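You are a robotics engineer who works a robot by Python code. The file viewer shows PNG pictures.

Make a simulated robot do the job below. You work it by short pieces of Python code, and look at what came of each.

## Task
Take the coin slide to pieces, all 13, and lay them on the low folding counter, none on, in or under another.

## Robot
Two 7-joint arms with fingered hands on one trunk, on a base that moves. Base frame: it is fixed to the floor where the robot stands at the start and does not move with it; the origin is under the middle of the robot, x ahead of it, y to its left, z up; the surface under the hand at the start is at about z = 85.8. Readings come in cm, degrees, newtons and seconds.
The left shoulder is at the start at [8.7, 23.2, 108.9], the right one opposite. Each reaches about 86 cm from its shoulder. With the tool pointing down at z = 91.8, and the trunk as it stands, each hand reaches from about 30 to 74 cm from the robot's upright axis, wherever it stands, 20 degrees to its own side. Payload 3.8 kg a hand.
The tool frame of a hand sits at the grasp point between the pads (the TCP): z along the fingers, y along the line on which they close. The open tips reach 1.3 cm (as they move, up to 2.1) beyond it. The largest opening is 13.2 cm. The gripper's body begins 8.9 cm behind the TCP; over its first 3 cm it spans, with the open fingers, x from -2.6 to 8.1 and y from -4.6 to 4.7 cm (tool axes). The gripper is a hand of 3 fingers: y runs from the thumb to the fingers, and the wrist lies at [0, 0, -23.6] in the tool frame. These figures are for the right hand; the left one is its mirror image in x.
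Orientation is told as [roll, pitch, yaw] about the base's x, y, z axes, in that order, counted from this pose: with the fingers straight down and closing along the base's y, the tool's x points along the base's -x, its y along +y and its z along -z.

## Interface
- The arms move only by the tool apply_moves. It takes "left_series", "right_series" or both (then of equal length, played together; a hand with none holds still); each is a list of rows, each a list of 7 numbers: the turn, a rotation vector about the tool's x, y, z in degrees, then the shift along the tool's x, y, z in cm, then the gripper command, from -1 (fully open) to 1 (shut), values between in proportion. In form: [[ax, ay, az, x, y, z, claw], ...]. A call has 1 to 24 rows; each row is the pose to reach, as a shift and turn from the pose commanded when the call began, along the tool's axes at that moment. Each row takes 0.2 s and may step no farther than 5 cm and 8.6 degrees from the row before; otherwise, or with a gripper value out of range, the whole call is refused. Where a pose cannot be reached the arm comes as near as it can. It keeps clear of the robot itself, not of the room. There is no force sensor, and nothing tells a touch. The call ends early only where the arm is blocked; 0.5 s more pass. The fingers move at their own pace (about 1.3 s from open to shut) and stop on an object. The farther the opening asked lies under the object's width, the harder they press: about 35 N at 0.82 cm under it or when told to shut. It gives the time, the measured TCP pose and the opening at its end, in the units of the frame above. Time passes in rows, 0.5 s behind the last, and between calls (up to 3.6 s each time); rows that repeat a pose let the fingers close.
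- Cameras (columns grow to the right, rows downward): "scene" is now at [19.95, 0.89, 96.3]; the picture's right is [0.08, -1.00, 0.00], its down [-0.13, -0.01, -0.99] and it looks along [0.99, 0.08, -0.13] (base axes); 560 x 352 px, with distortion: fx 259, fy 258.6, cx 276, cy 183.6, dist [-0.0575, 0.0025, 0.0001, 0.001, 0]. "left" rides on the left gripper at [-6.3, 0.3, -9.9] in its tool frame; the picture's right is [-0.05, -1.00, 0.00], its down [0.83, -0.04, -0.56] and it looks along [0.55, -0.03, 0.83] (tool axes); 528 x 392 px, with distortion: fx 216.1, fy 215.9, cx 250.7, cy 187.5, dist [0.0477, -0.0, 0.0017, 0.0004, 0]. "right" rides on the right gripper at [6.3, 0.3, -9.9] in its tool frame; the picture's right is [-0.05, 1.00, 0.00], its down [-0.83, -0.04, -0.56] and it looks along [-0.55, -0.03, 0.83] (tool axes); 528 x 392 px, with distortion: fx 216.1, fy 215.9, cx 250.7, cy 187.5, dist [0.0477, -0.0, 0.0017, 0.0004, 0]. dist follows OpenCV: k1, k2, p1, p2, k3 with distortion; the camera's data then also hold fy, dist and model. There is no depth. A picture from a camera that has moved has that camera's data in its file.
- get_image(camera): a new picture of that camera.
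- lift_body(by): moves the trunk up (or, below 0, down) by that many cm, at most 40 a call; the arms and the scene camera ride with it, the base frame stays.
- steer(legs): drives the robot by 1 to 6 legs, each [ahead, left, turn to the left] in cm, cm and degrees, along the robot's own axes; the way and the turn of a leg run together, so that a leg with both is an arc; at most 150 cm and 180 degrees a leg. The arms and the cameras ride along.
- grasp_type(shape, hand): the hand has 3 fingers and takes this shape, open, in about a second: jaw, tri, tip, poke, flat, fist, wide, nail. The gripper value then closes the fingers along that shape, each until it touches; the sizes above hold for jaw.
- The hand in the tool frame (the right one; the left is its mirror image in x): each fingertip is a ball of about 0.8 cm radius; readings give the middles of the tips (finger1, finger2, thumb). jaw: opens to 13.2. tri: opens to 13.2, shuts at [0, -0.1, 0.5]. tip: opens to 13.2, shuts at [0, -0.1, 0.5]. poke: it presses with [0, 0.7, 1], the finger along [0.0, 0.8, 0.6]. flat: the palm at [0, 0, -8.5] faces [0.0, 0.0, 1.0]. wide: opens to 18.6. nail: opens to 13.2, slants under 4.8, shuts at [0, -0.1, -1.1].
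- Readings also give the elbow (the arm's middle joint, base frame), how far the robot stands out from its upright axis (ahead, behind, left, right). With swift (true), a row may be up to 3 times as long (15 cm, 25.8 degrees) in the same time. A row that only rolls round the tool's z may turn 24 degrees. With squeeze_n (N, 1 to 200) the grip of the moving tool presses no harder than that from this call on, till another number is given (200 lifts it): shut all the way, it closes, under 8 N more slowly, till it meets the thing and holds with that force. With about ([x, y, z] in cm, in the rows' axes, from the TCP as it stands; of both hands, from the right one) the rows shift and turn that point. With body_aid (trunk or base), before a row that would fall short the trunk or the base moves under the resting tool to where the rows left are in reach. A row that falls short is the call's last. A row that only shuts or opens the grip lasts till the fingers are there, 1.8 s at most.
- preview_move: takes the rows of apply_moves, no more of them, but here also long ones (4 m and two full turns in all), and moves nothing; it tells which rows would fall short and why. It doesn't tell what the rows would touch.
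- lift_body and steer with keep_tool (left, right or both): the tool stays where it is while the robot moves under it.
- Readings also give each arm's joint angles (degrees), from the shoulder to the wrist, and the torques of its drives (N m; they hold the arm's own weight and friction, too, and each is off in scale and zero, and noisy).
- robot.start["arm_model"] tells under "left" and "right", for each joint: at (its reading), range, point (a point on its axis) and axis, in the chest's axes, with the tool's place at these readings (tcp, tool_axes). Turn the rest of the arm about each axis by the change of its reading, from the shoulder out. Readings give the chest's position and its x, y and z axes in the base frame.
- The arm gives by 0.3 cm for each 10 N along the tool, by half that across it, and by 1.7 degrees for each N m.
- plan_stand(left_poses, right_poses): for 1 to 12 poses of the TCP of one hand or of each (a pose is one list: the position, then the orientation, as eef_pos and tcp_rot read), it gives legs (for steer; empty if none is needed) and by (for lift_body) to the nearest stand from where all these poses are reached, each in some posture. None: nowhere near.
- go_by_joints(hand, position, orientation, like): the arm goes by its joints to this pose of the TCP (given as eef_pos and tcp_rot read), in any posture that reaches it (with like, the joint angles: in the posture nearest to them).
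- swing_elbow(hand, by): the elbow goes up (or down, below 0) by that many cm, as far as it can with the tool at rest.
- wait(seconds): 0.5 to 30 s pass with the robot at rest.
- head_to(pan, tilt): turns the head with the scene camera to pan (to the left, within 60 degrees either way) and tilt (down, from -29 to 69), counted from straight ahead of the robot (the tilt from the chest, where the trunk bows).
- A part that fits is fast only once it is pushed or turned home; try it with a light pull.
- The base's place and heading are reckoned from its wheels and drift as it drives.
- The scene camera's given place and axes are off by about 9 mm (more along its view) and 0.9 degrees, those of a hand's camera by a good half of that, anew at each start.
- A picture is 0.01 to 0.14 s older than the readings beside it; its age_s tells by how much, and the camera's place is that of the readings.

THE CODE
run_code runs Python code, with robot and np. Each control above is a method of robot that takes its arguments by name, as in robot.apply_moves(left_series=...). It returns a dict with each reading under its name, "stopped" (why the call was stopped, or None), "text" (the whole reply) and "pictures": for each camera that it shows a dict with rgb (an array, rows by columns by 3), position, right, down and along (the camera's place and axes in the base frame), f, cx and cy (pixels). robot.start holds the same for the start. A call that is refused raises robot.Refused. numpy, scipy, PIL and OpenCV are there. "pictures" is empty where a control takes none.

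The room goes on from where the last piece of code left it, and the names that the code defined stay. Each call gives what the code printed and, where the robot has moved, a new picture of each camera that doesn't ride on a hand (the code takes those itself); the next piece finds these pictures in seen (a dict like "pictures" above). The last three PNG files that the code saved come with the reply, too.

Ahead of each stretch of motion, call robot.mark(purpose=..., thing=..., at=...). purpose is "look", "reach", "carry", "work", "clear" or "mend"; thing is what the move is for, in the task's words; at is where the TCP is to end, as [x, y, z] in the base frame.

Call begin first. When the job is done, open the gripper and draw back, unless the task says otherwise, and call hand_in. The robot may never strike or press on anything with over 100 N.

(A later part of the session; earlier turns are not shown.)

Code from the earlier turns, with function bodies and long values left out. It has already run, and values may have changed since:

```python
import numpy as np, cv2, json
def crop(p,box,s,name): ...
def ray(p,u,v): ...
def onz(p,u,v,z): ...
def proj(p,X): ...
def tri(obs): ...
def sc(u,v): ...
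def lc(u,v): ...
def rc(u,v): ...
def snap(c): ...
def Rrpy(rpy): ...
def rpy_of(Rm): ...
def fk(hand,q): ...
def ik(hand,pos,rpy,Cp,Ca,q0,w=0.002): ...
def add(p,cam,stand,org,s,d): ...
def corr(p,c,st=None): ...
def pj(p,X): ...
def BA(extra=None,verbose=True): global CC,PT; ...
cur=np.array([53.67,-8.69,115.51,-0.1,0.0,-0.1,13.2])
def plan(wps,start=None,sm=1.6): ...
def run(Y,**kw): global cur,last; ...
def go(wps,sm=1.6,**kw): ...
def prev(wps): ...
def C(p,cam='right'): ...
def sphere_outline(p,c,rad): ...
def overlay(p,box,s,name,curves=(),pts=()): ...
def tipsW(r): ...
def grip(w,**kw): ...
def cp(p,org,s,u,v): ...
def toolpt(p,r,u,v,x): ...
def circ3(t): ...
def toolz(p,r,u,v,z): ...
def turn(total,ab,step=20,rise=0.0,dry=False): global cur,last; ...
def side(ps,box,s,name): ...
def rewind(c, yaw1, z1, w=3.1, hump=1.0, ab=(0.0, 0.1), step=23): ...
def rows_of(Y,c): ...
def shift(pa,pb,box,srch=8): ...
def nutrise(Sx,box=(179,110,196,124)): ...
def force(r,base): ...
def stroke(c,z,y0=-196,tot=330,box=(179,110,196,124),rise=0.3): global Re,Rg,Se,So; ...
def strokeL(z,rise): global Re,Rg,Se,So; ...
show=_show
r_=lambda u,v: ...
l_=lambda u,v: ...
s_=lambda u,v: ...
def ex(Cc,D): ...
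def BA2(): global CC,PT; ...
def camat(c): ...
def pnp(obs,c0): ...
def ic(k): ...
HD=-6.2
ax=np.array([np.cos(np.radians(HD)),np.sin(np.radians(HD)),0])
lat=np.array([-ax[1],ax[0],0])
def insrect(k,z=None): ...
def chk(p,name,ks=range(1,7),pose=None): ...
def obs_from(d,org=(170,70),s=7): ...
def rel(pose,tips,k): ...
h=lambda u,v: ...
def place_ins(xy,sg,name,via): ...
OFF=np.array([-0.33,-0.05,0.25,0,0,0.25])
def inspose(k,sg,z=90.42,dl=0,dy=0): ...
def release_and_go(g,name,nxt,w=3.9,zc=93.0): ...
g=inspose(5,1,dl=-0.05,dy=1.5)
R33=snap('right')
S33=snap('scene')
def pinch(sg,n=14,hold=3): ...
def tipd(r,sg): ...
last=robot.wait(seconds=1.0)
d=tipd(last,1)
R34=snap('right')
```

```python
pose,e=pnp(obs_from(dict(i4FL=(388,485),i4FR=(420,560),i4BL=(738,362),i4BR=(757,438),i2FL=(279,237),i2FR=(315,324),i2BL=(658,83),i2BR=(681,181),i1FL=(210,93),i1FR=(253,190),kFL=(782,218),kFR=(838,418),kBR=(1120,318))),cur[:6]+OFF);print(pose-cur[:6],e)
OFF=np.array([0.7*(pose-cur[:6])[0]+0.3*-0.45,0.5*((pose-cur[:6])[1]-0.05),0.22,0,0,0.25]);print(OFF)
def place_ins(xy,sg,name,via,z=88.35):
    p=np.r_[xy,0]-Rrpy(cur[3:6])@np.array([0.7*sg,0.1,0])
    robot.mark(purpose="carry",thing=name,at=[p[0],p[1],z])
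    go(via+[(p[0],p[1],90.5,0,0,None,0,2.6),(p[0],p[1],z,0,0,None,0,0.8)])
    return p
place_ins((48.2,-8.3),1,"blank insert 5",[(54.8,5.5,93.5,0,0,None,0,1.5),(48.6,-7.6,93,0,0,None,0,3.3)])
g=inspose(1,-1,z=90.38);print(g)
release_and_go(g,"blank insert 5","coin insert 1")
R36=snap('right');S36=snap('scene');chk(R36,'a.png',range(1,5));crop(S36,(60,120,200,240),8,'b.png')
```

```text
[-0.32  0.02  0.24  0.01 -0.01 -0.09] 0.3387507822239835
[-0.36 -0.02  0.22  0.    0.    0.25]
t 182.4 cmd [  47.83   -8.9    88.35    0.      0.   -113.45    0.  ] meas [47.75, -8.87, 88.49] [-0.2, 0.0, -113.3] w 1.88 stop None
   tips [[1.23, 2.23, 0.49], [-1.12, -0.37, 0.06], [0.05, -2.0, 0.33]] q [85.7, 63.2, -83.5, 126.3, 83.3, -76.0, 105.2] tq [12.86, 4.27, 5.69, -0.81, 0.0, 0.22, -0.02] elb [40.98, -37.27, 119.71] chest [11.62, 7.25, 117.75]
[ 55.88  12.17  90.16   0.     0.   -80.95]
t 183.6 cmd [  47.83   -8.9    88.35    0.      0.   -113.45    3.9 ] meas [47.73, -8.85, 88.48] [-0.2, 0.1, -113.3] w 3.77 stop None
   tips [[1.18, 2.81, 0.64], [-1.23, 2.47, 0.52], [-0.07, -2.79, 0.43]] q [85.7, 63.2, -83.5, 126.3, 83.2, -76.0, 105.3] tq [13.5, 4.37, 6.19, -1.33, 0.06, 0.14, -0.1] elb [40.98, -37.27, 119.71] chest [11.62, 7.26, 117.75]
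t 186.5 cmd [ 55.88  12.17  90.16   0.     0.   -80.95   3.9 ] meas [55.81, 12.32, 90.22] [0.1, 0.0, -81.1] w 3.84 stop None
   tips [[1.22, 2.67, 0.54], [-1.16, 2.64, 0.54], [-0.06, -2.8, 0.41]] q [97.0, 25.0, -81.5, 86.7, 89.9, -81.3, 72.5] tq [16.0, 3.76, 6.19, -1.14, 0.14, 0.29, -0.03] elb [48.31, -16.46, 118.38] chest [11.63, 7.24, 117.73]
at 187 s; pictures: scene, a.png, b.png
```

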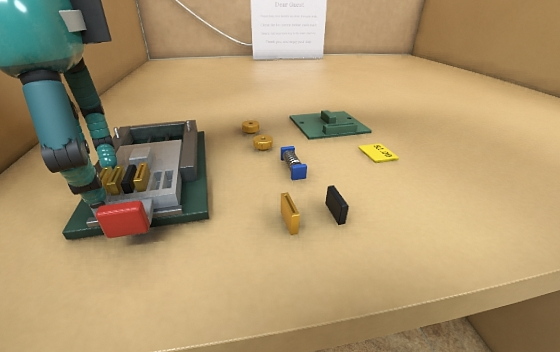

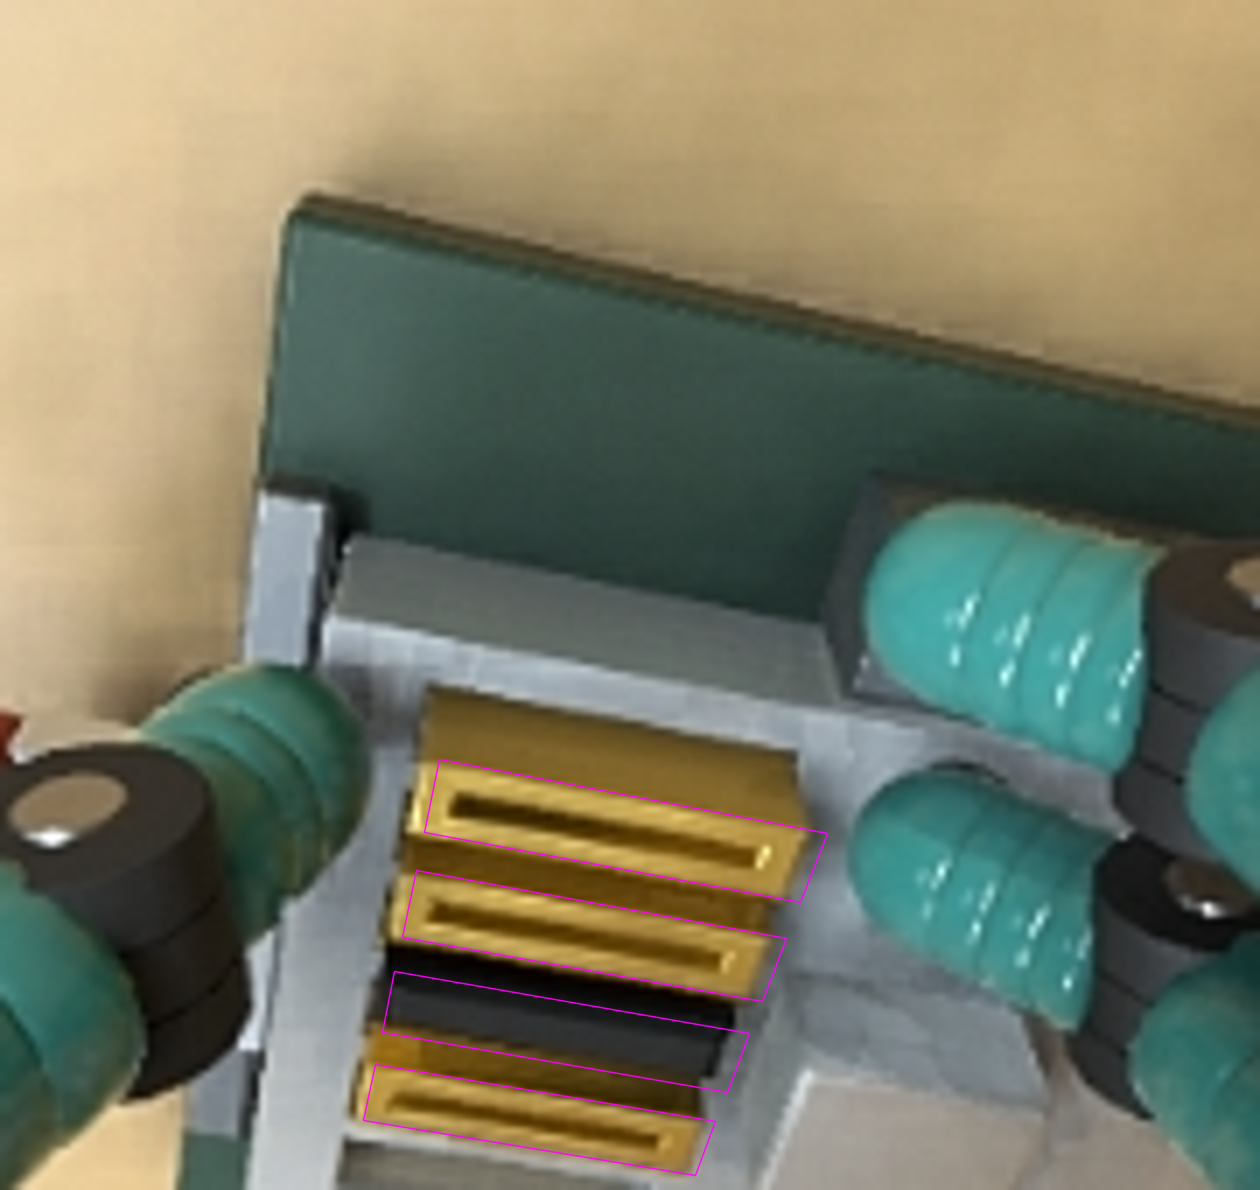

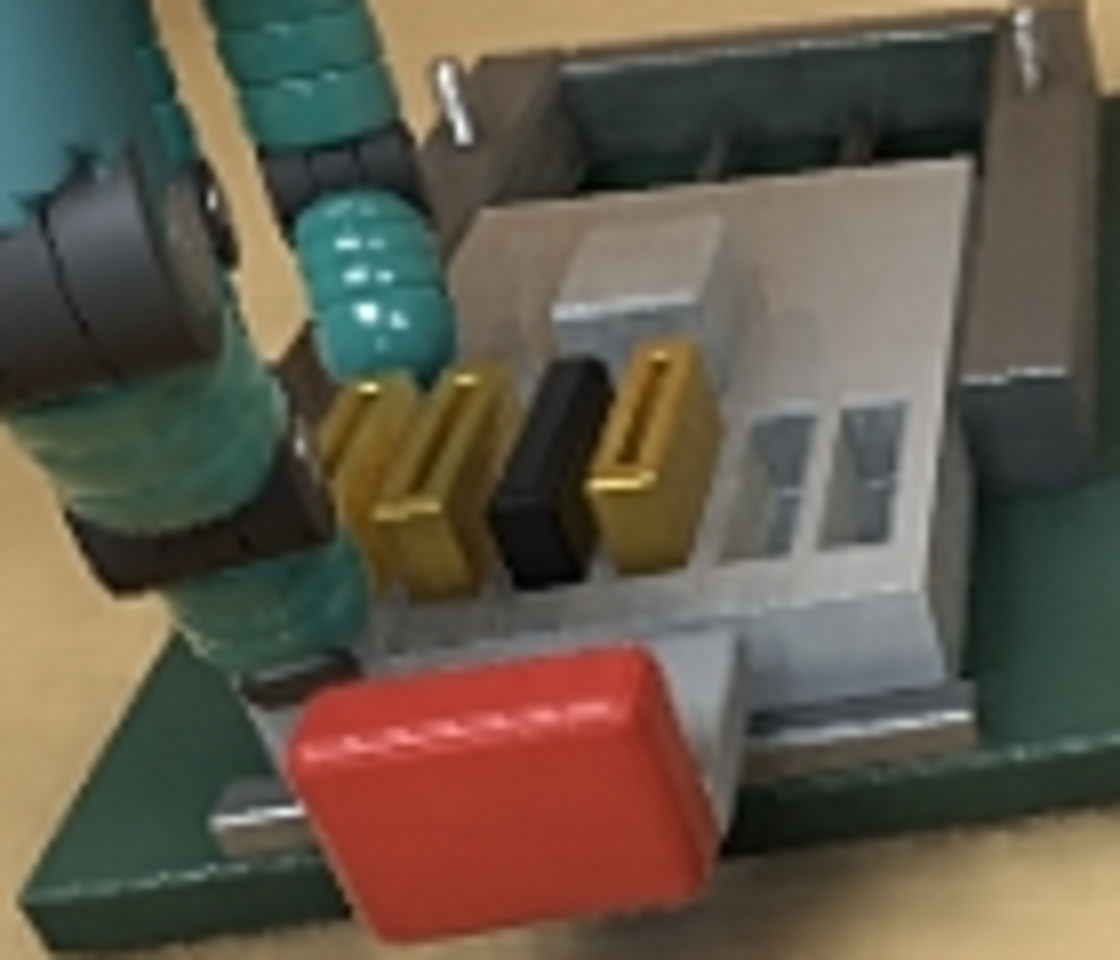

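```python
def take(sg,name):
    global Rq,Sq
    d=pinch(sg,14,8)
    if d>=4.6:
        r=robot.wait(seconds=0.6);show(r);d=tipd(r,sg);print(d)
    Rq=snap('right');chk(Rq,'a.png',range(1,5))
    assert 4.1<d<4.6
    robot.mark(purpose="work",thing=name,at=[cur[0],cur[1],92.6])
    go([(None,None,90.7,0,0,None,0,0.3),(None,None,92.6,0,0,None,0,0.6)],sm=1)
    Rq=snap('right');Sq=snap('scene');crop(Rq,(170,70,350,240),7,'b.png');crop(Sq,(60,120,200,240),8,'c.png');print(tipd(last,sg))
take(-1,"coin insert 1")
```

```text
t 188.9 cmd [ 55.88  12.17  90.16   0.     0.   -80.95   0.  ] meas [55.54, 12.31, 90.2] [0.0, 0.0, -81.1] w 1.87 stop None
   tips [[1.33, -0.16, 0.11], [-1.22, 2.3, 0.46], [0.1, -1.89, 0.26]] q [97.0, 25.0, -81.5, 86.8, 90.0, -81.3, 72.6] tq [17.29, 5.63, 6.43, -2.35, -0.36, 0.22, -0.06] elb [48.31, -16.46, 118.38] chest [11.62, 7.26, 117.73]
tip distance 4.39
t 190.6 cmd [ 55.88  12.17  92.6    0.     0.   -80.95   0.  ] meas [55.73, 12.28, 92.69] [0.0, 0.0, -81.1] w 1.74 stop None
   tips [[1.15, -0.4, 0.07], [-1.27, 2.36, 0.56], [-0.01, -1.73, 0.37]] q [99.4, 26.0, -80.6, 87.5, 92.4, -82.7, 72.6] tq [17.67, 5.25, 7.23, -1.57, 0.1, 0.06, 0.01] elb [48.16, -16.79, 119.67] chest [11.65, 7.26, 117.73]
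4.279684567815717
at 191 s; pictures: scene, a.png, b.png, c.png
```

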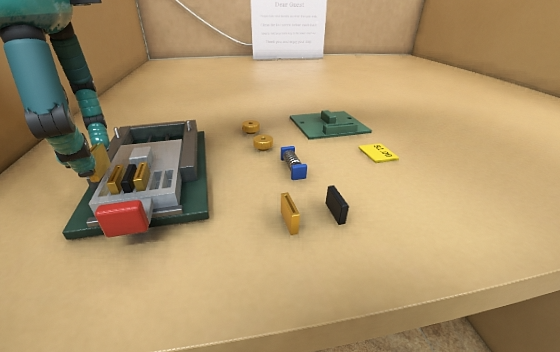

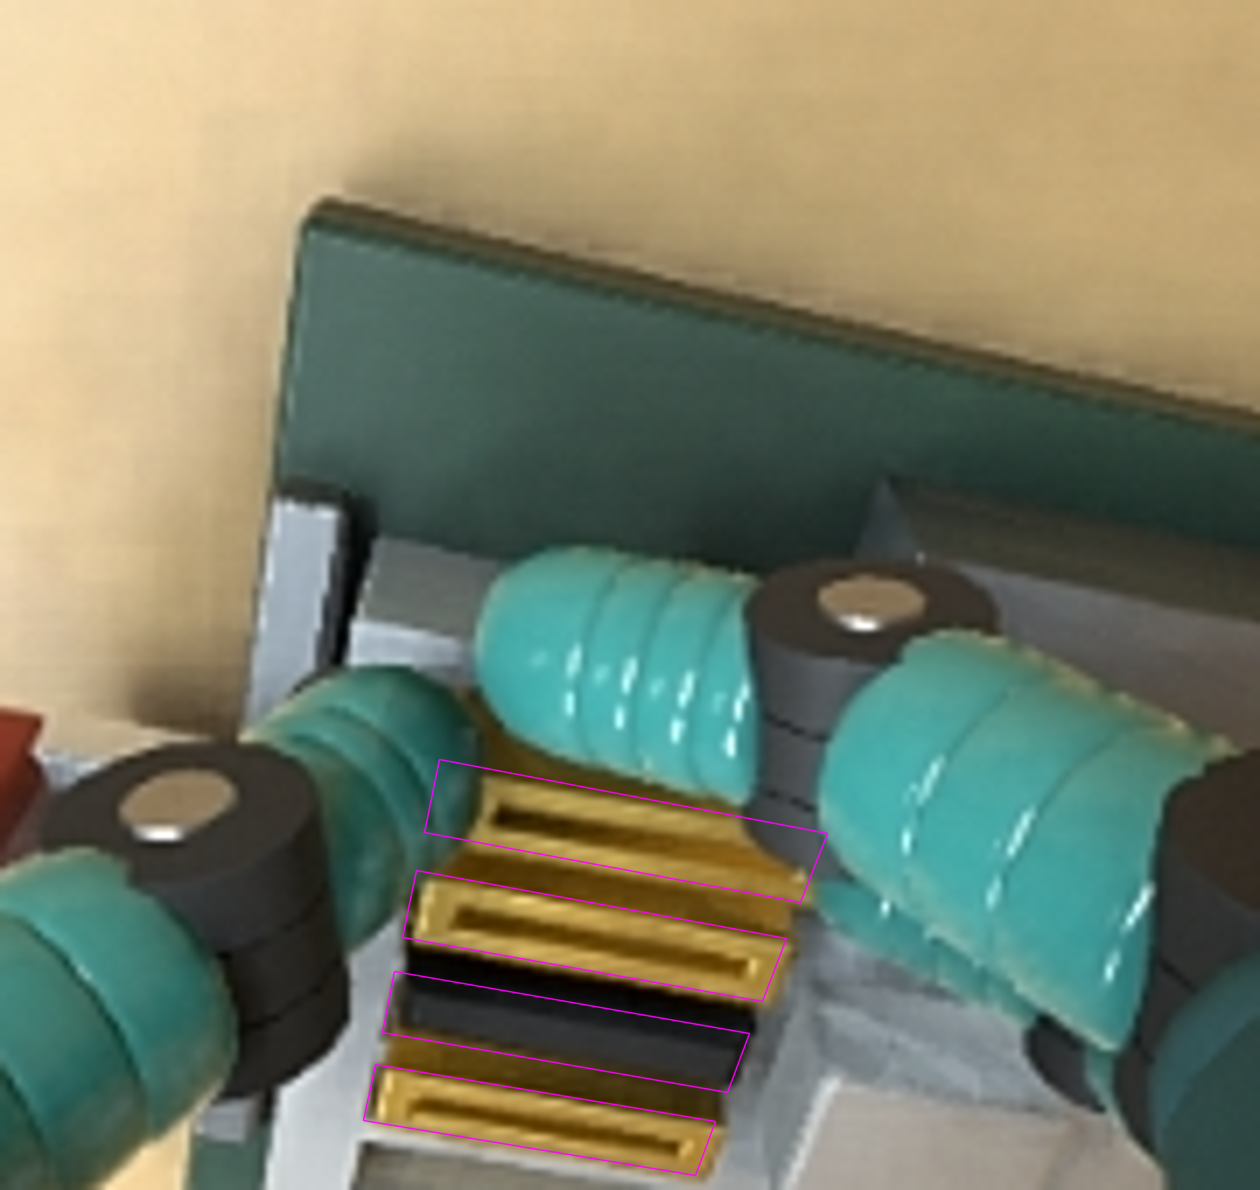

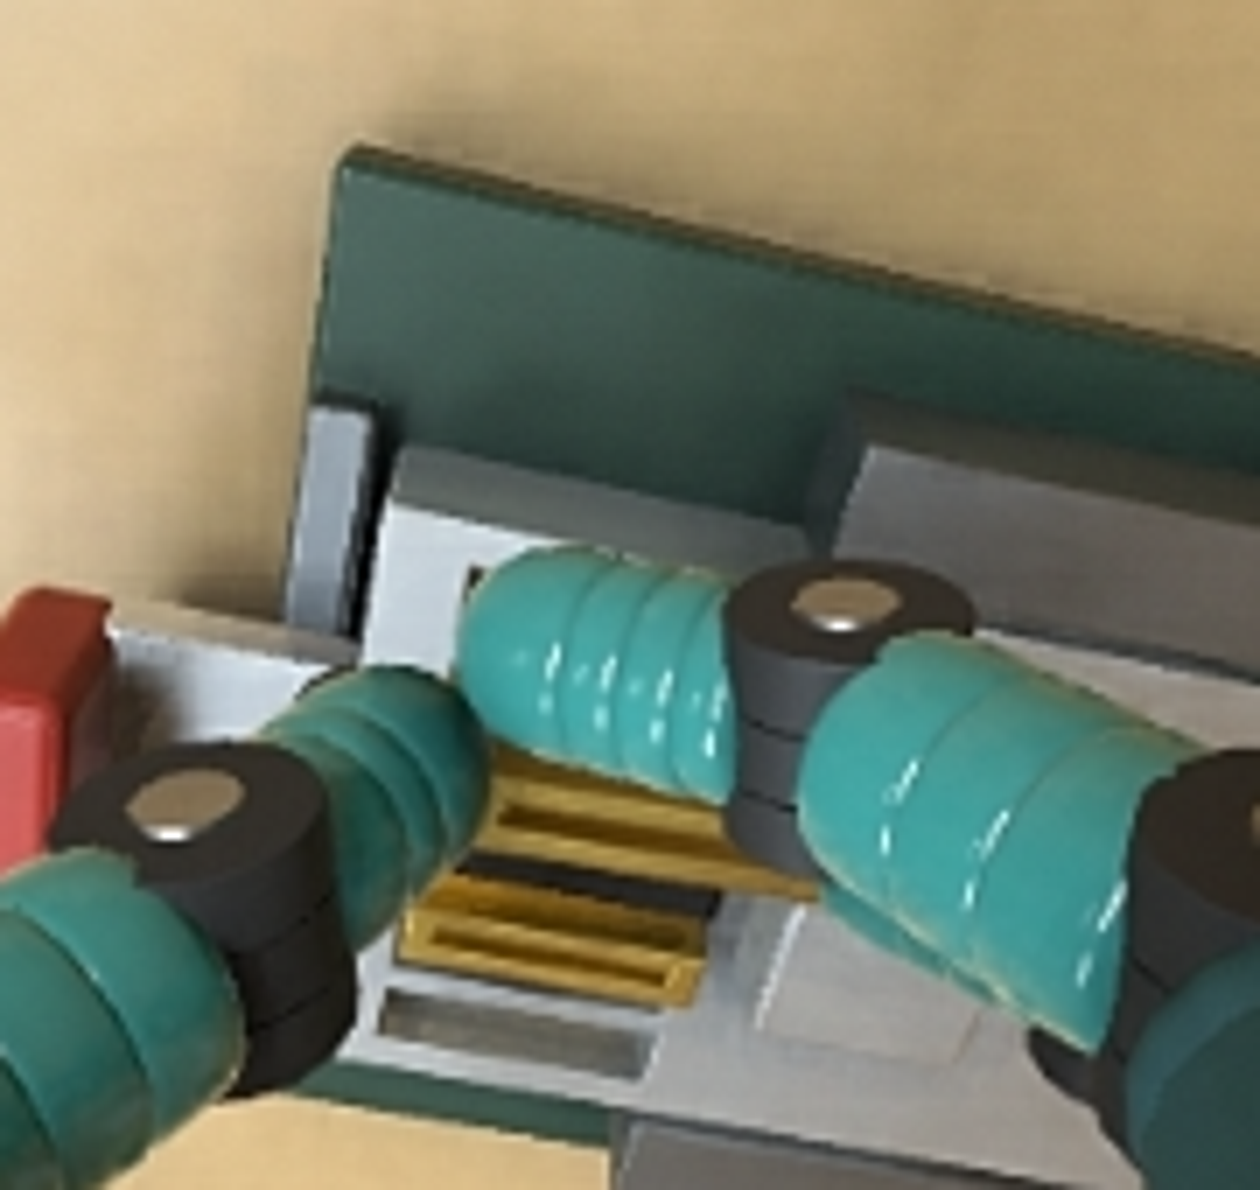

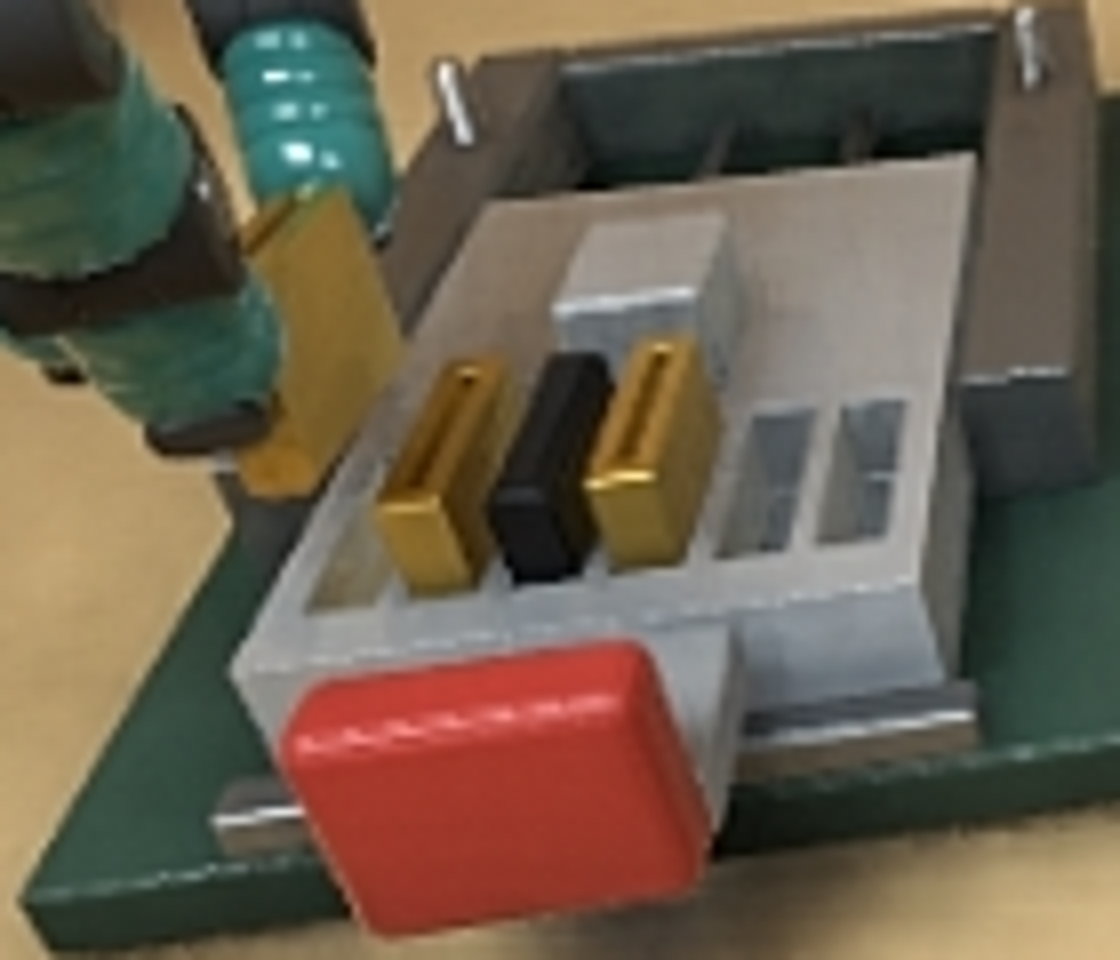

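```python
place_ins((47.7,-13.2),-1,"coin insert 1",[(55.7,11.5,94.2,0,0,None,0,1.5),(48.2,-12.8,93.5,0,0,None,0,3.8)])
g=inspose(2,-1,z=90.38,dl=0.05,dy=1.5);print(g)
release_and_go(g,"coin insert 1","coin insert 2")
R37=snap('right');S37=snap('scene');chk(R37,'a.png',range(2,5));crop(S37,(60,120,200,240),8,'b.png')
```

```text
t 193.6 cmd [ 47.49 -12.52  88.35   0.     0.   -80.95   0.  ] meas [47.45, -12.49, 88.45] [0.0, 0.0, -81.1] w 1.7 stop None
   tips [[1.15, -0.4, 0.07], [-1.15, 2.34, 0.48], [0.0, -1.87, 0.41]] q [83.2, 69.5, -83.0, 128.2, 82.9, -75.0, 68.5] tq [12.87, 4.99, 5.82, -0.78, 0.11, 0.08, -0.09] elb [38.45, -39.73, 120.23] chest [11.77, 7.27, 117.75]
[ 55.74  11.12  90.16   0.     0.   -79.45]
t 195.1 cmd [ 47.49 -12.52  88.35   0.     0.   -80.95   3.9 ] meas [47.43, -12.52, 88.44] [0.0, 0.0, -81.1] w 3.98 stop None
   tips [[1.25, 2.64, 0.52], [-1.18, 2.72, 0.45], [-0.03, -2.9, 0.39]] q [83.2, 69.6, -83.0, 128.2, 82.9, -75.0, 68.5] tq [12.86, 4.57, 5.95, -0.89, 0.09, 0.15, -0.04] elb [38.45, -39.73, 120.23] chest [11.78, 7.27, 117.75]
t 198.3 cmd [ 55.74  11.12  90.16   0.     0.   -79.45   3.9 ] meas [55.77, 11.22, 90.26] [0.2, 0.1, -79.6] w 3.98 stop None
   tips [[1.25, 2.64, 0.52], [-1.18, 2.72, 0.45], [-0.03, -2.9, 0.39]] q [96.2, 26.7, -81.3, 88.8, 89.3, -81.3, 71.4] tq [16.47, 4.23, 6.54, -1.27, 0.05, 0.21, -0.03] elb [48.5, -17.55, 118.46] chest [11.75, 7.24, 117.61]
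at 198 s; pictures: scene, a.png, b.png
```

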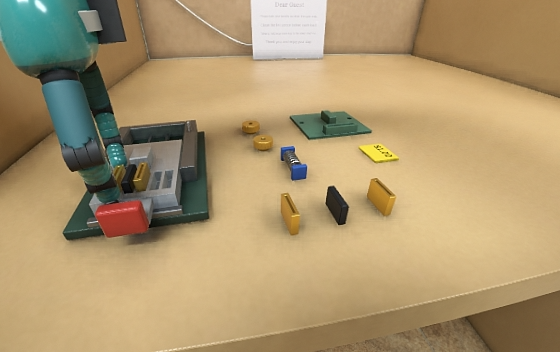

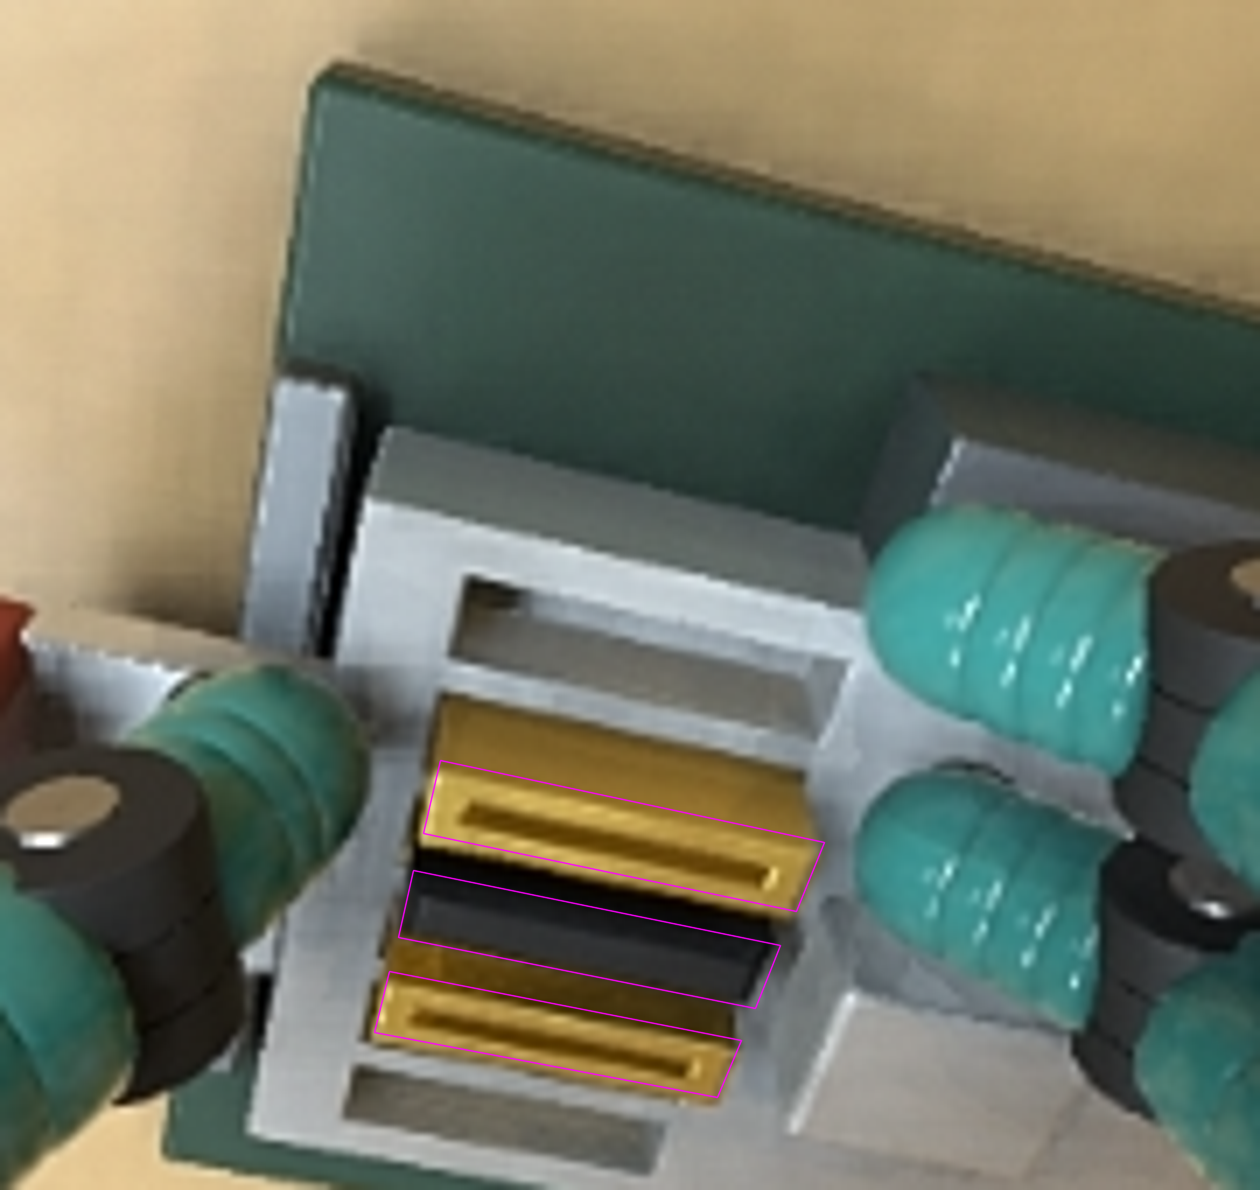

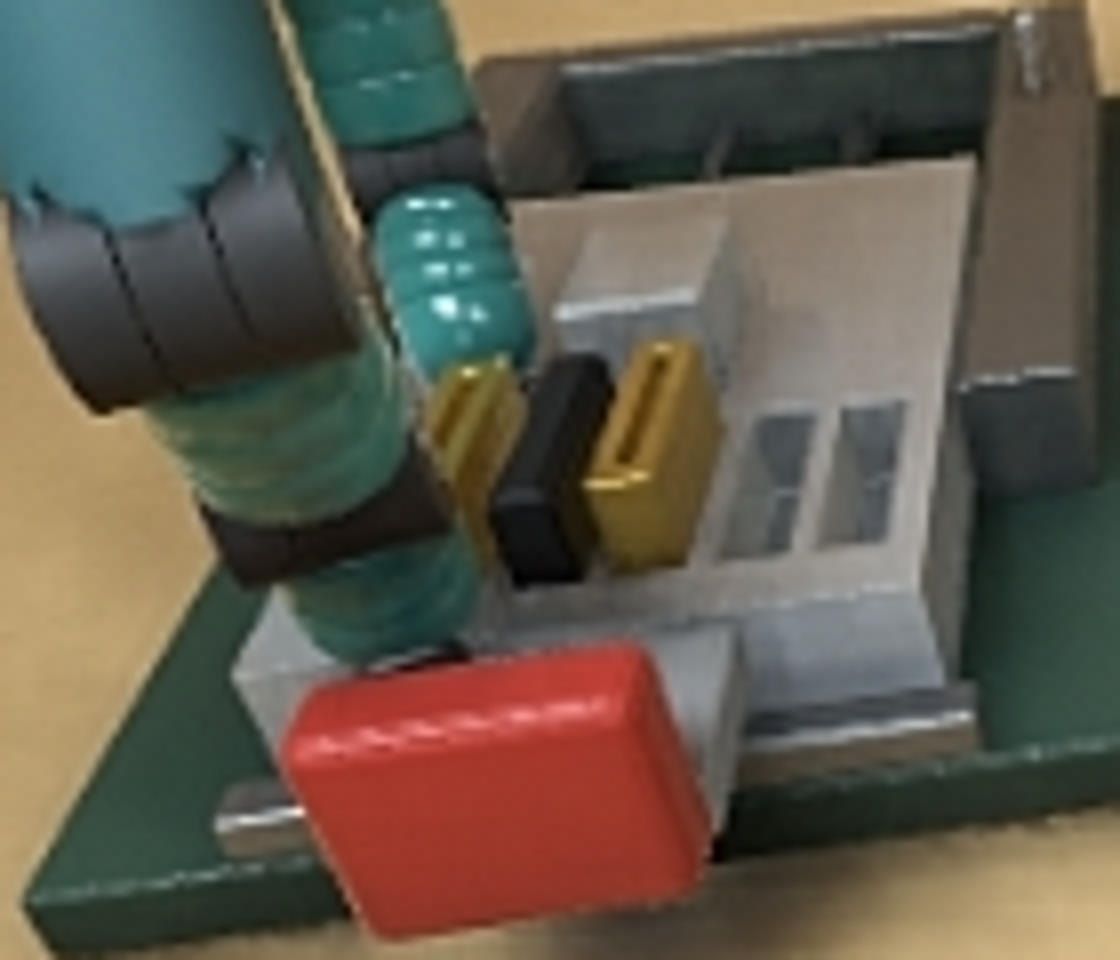

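```python
q=camat(cur[:6]+OFF)
for uv in [(467,574),(450,655),(851,661),(815,748)]:
    X=onz(*cp(q,(170,70),7,*uv),89.0)-ic(1);print(round(X@ax,2),round(X@lat,2))
for uv in [(441,692),(803,771)]:
    X=onz(*cp(q,(170,70),7,*uv),89.0)-ic(2);print('ins2 foot',round(X@ax,2),round(X@lat,2))
take(-1,"coin insert 2")
```

```text
-1.69 0.33
-1.68 -0.43
1.62 0.34
1.6 -0.54
ins2 foot -1.68 0.3
ins2 foot 1.59 0.31
t 201.0 cmd [ 55.74  11.12  90.16   0.     0.   -79.45   0.  ] meas [55.72, 11.21, 90.27] [0.3, 0.1, -79.6] w 1.91 stop None
   tips [[1.19, -0.04, 0.15], [-1.23, 2.31, 0.56], [0.06, -1.93, 0.39]] q [96.2, 26.8, -81.3, 88.9, 89.3, -81.3, 71.5] tq [17.19, 4.76, 6.77, -2.08, -0.17, 0.18, -0.08] elb [48.5, -17.55, 118.46] chest [11.74, 7.23, 117.61]
tip distance 4.43
t 202.6 cmd [ 55.74  11.12  92.6    0.     0.   -79.45   0.  ] meas [55.62, 11.12, 92.83] [0.3, 0.1, -79.6] w 1.59 stop None
   tips [[1.2, -0.07, 0.33], [-1.19, 2.31, 0.64], [-0.07, -2.08, 0.4]] q [98.7, 27.8, -80.3, 89.7, 91.8, -82.8, 71.5] tq [17.56, 4.96, 7.31, -2.02, 0.15, 0.1, -0.1] elb [48.12, -17.53, 120.09] chest [11.75, 7.24, 117.61]
4.530618059382186
at 203 s; pictures: scene, a.png, b.png, c.png
```

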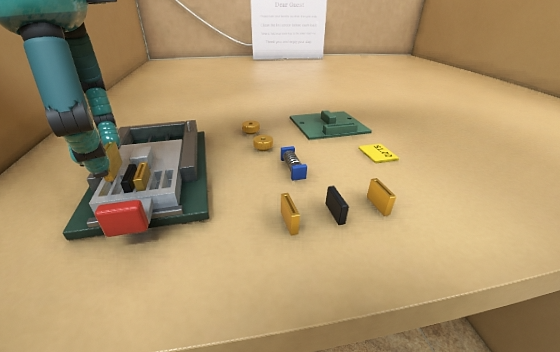

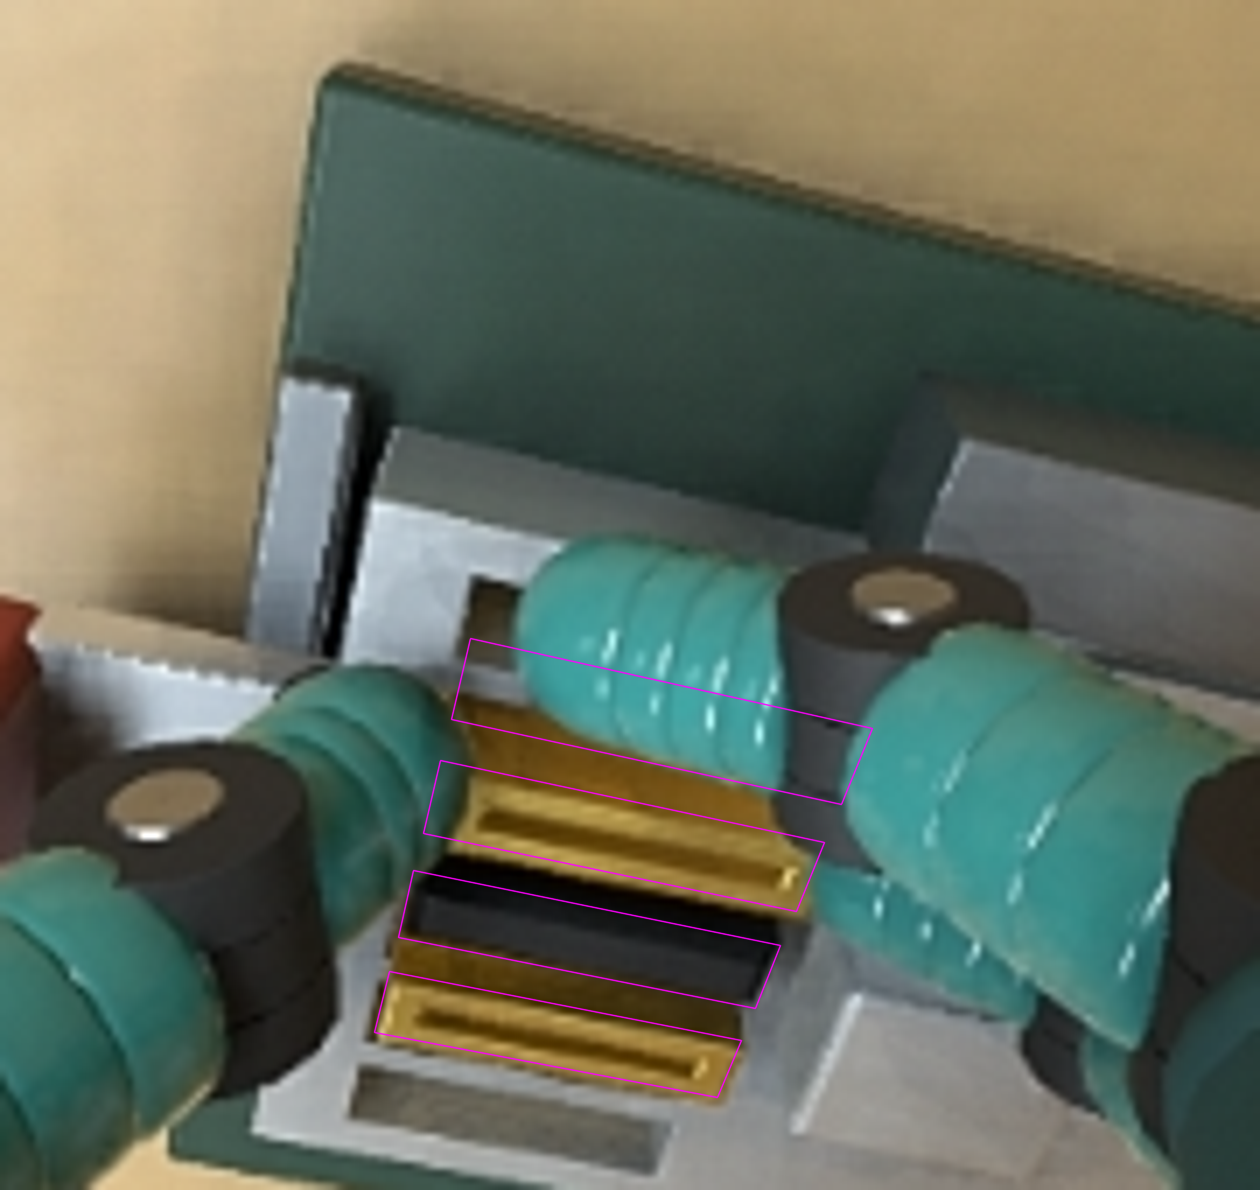

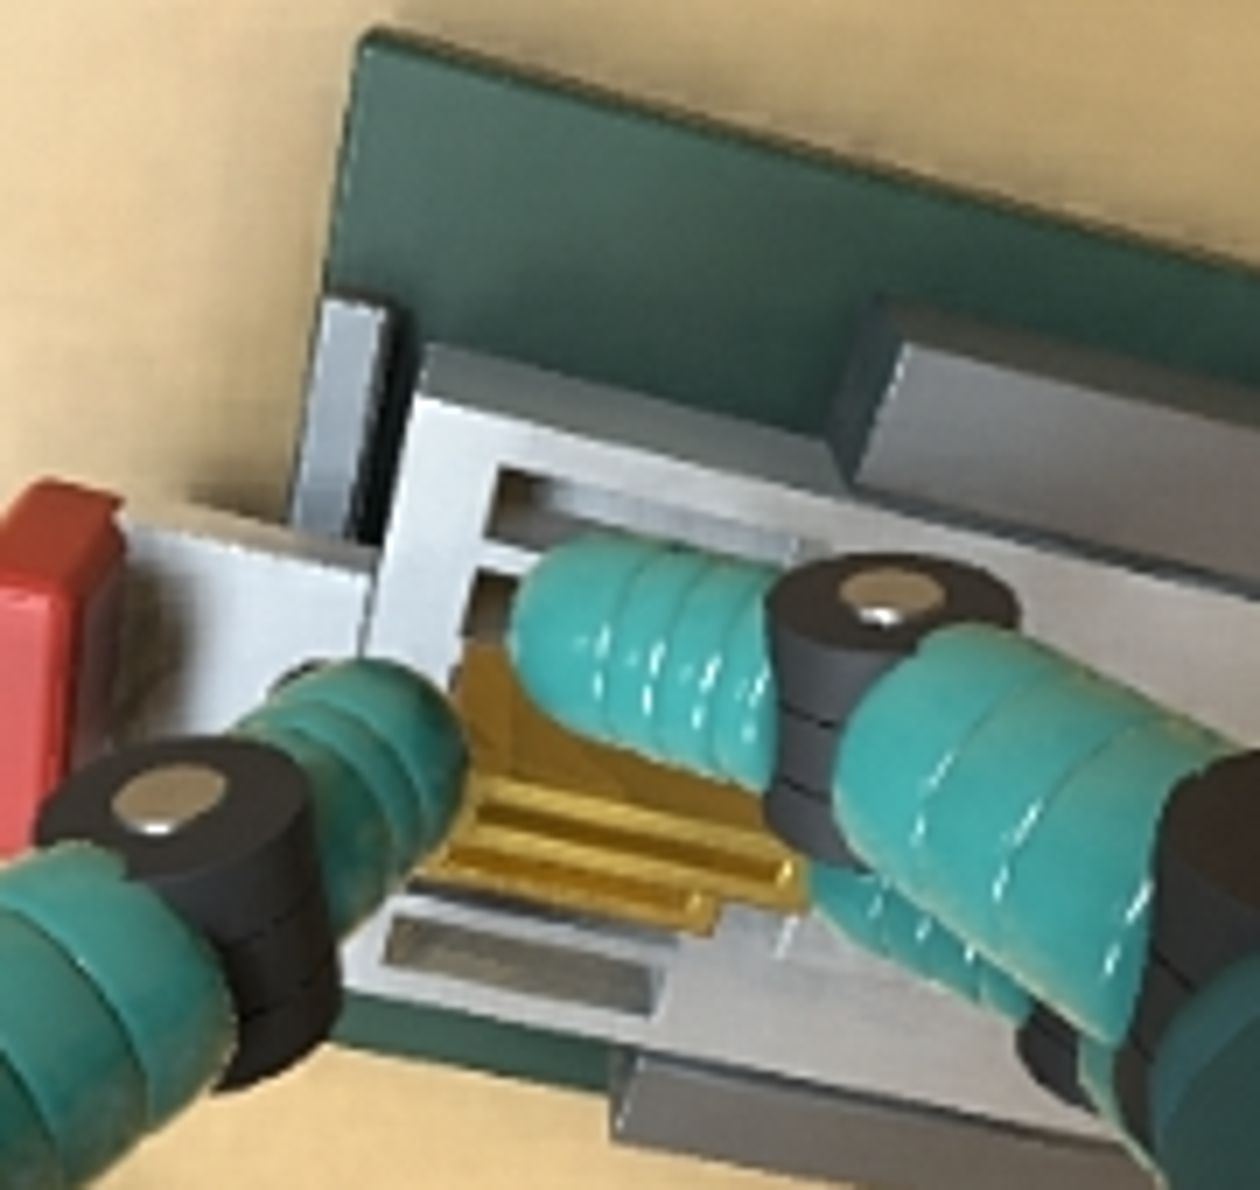

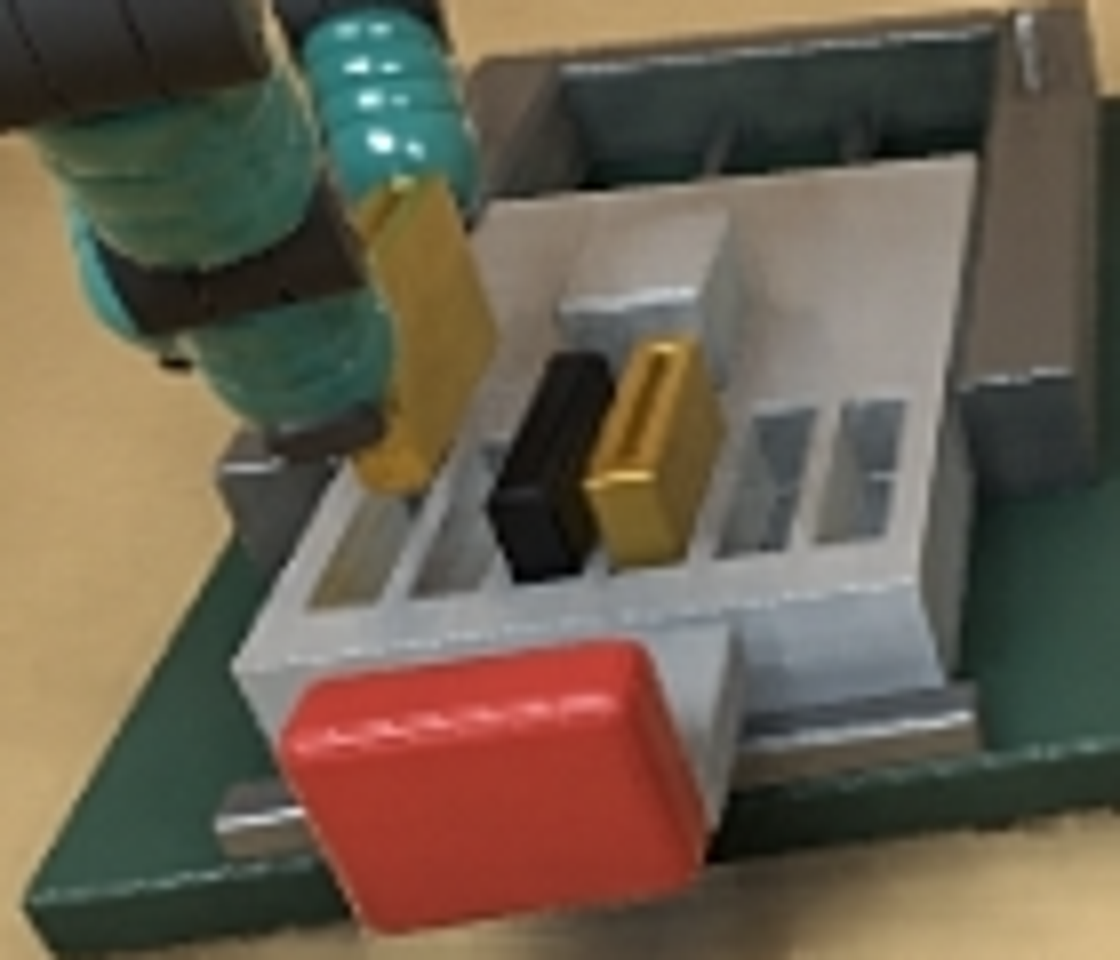

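```python
place_ins((47.2,-18.1),-1,"coin insert 2",[(55.6,10.4,94.2,0,0,None,0,1.5),(47.7,-17.7,93.5,0,0,None,0,4)])
OFF[0]=-0.36
pc=(ic(3)+ic(4))/2;g=np.r_[pc[:2]+0.03*lat[:2],90.38,0,0,HD]-OFF;print(g)
release_and_go(g,"coin insert 2","inserts 3 and 4",w=2.7)
R38=snap('right');S38=snap('scene');chk(R38,'a.png',range(3,5));crop(S38,(60,120,200,240),8,'b.png')
```

```text
t 205.9 cmd [ 46.97 -17.43  88.35   0.     0.   -79.45   0.  ] meas [47.07, -17.5, 88.35] [0.1, 0.0, -79.1] w 1.59 stop None
   tips [[1.2, -0.07, 0.33], [-1.21, 2.21, 0.47], [-0.07, -2.08, 0.4]] q [80.1, 78.8, -81.9, 130.0, 83.4, -73.1, 59.0] tq [11.04, 4.73, 5.28, -0.91, 0.01, 0.14, -0.04] elb [34.3, -43.23, 121.24] chest [11.76, 7.24, 117.59]
[55.66  8.87 90.16  0.    0.   -6.45]
t 207.0 cmd [ 46.97 -17.43  88.35   0.     0.   -79.45   3.9 ] meas [46.89, -17.45, 88.39] [-0.1, 0.0, -79.2] w 3.75 stop None
   tips [[1.12, 2.51, 0.48], [-1.23, 3.0, 0.54], [0.02, -2.92, 0.43]] q [80.0, 78.8, -81.9, 130.0, 83.3, -73.1, 59.0] tq [11.74, 5.11, 5.89, -1.09, 0.07, 0.15, -0.07] elb [34.3, -43.23, 121.24] chest [11.78, 7.24, 117.59]
t 210.3 cmd [55.66  8.87 90.16  0.    0.   -6.45  2.7 ] meas [55.47, 8.94, 90.17] [-0.2, -0.1, -6.3] w 2.69 stop None
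   tips [[1.26, 2.1, 0.49], [-1.24, 2.07, 0.48], [-0.02, -2.23, 0.35]] q [95.3, 30.6, -81.3, 92.7, 89.1, -81.3, -2.2] tq [16.52, 4.26, 6.6, -1.12, 0.04, 0.16, 0.01] elb [48.05, -19.74, 118.52] chest [11.75, 7.23, 117.62]
at 210 s; pictures: scene, a.png, b.png
```

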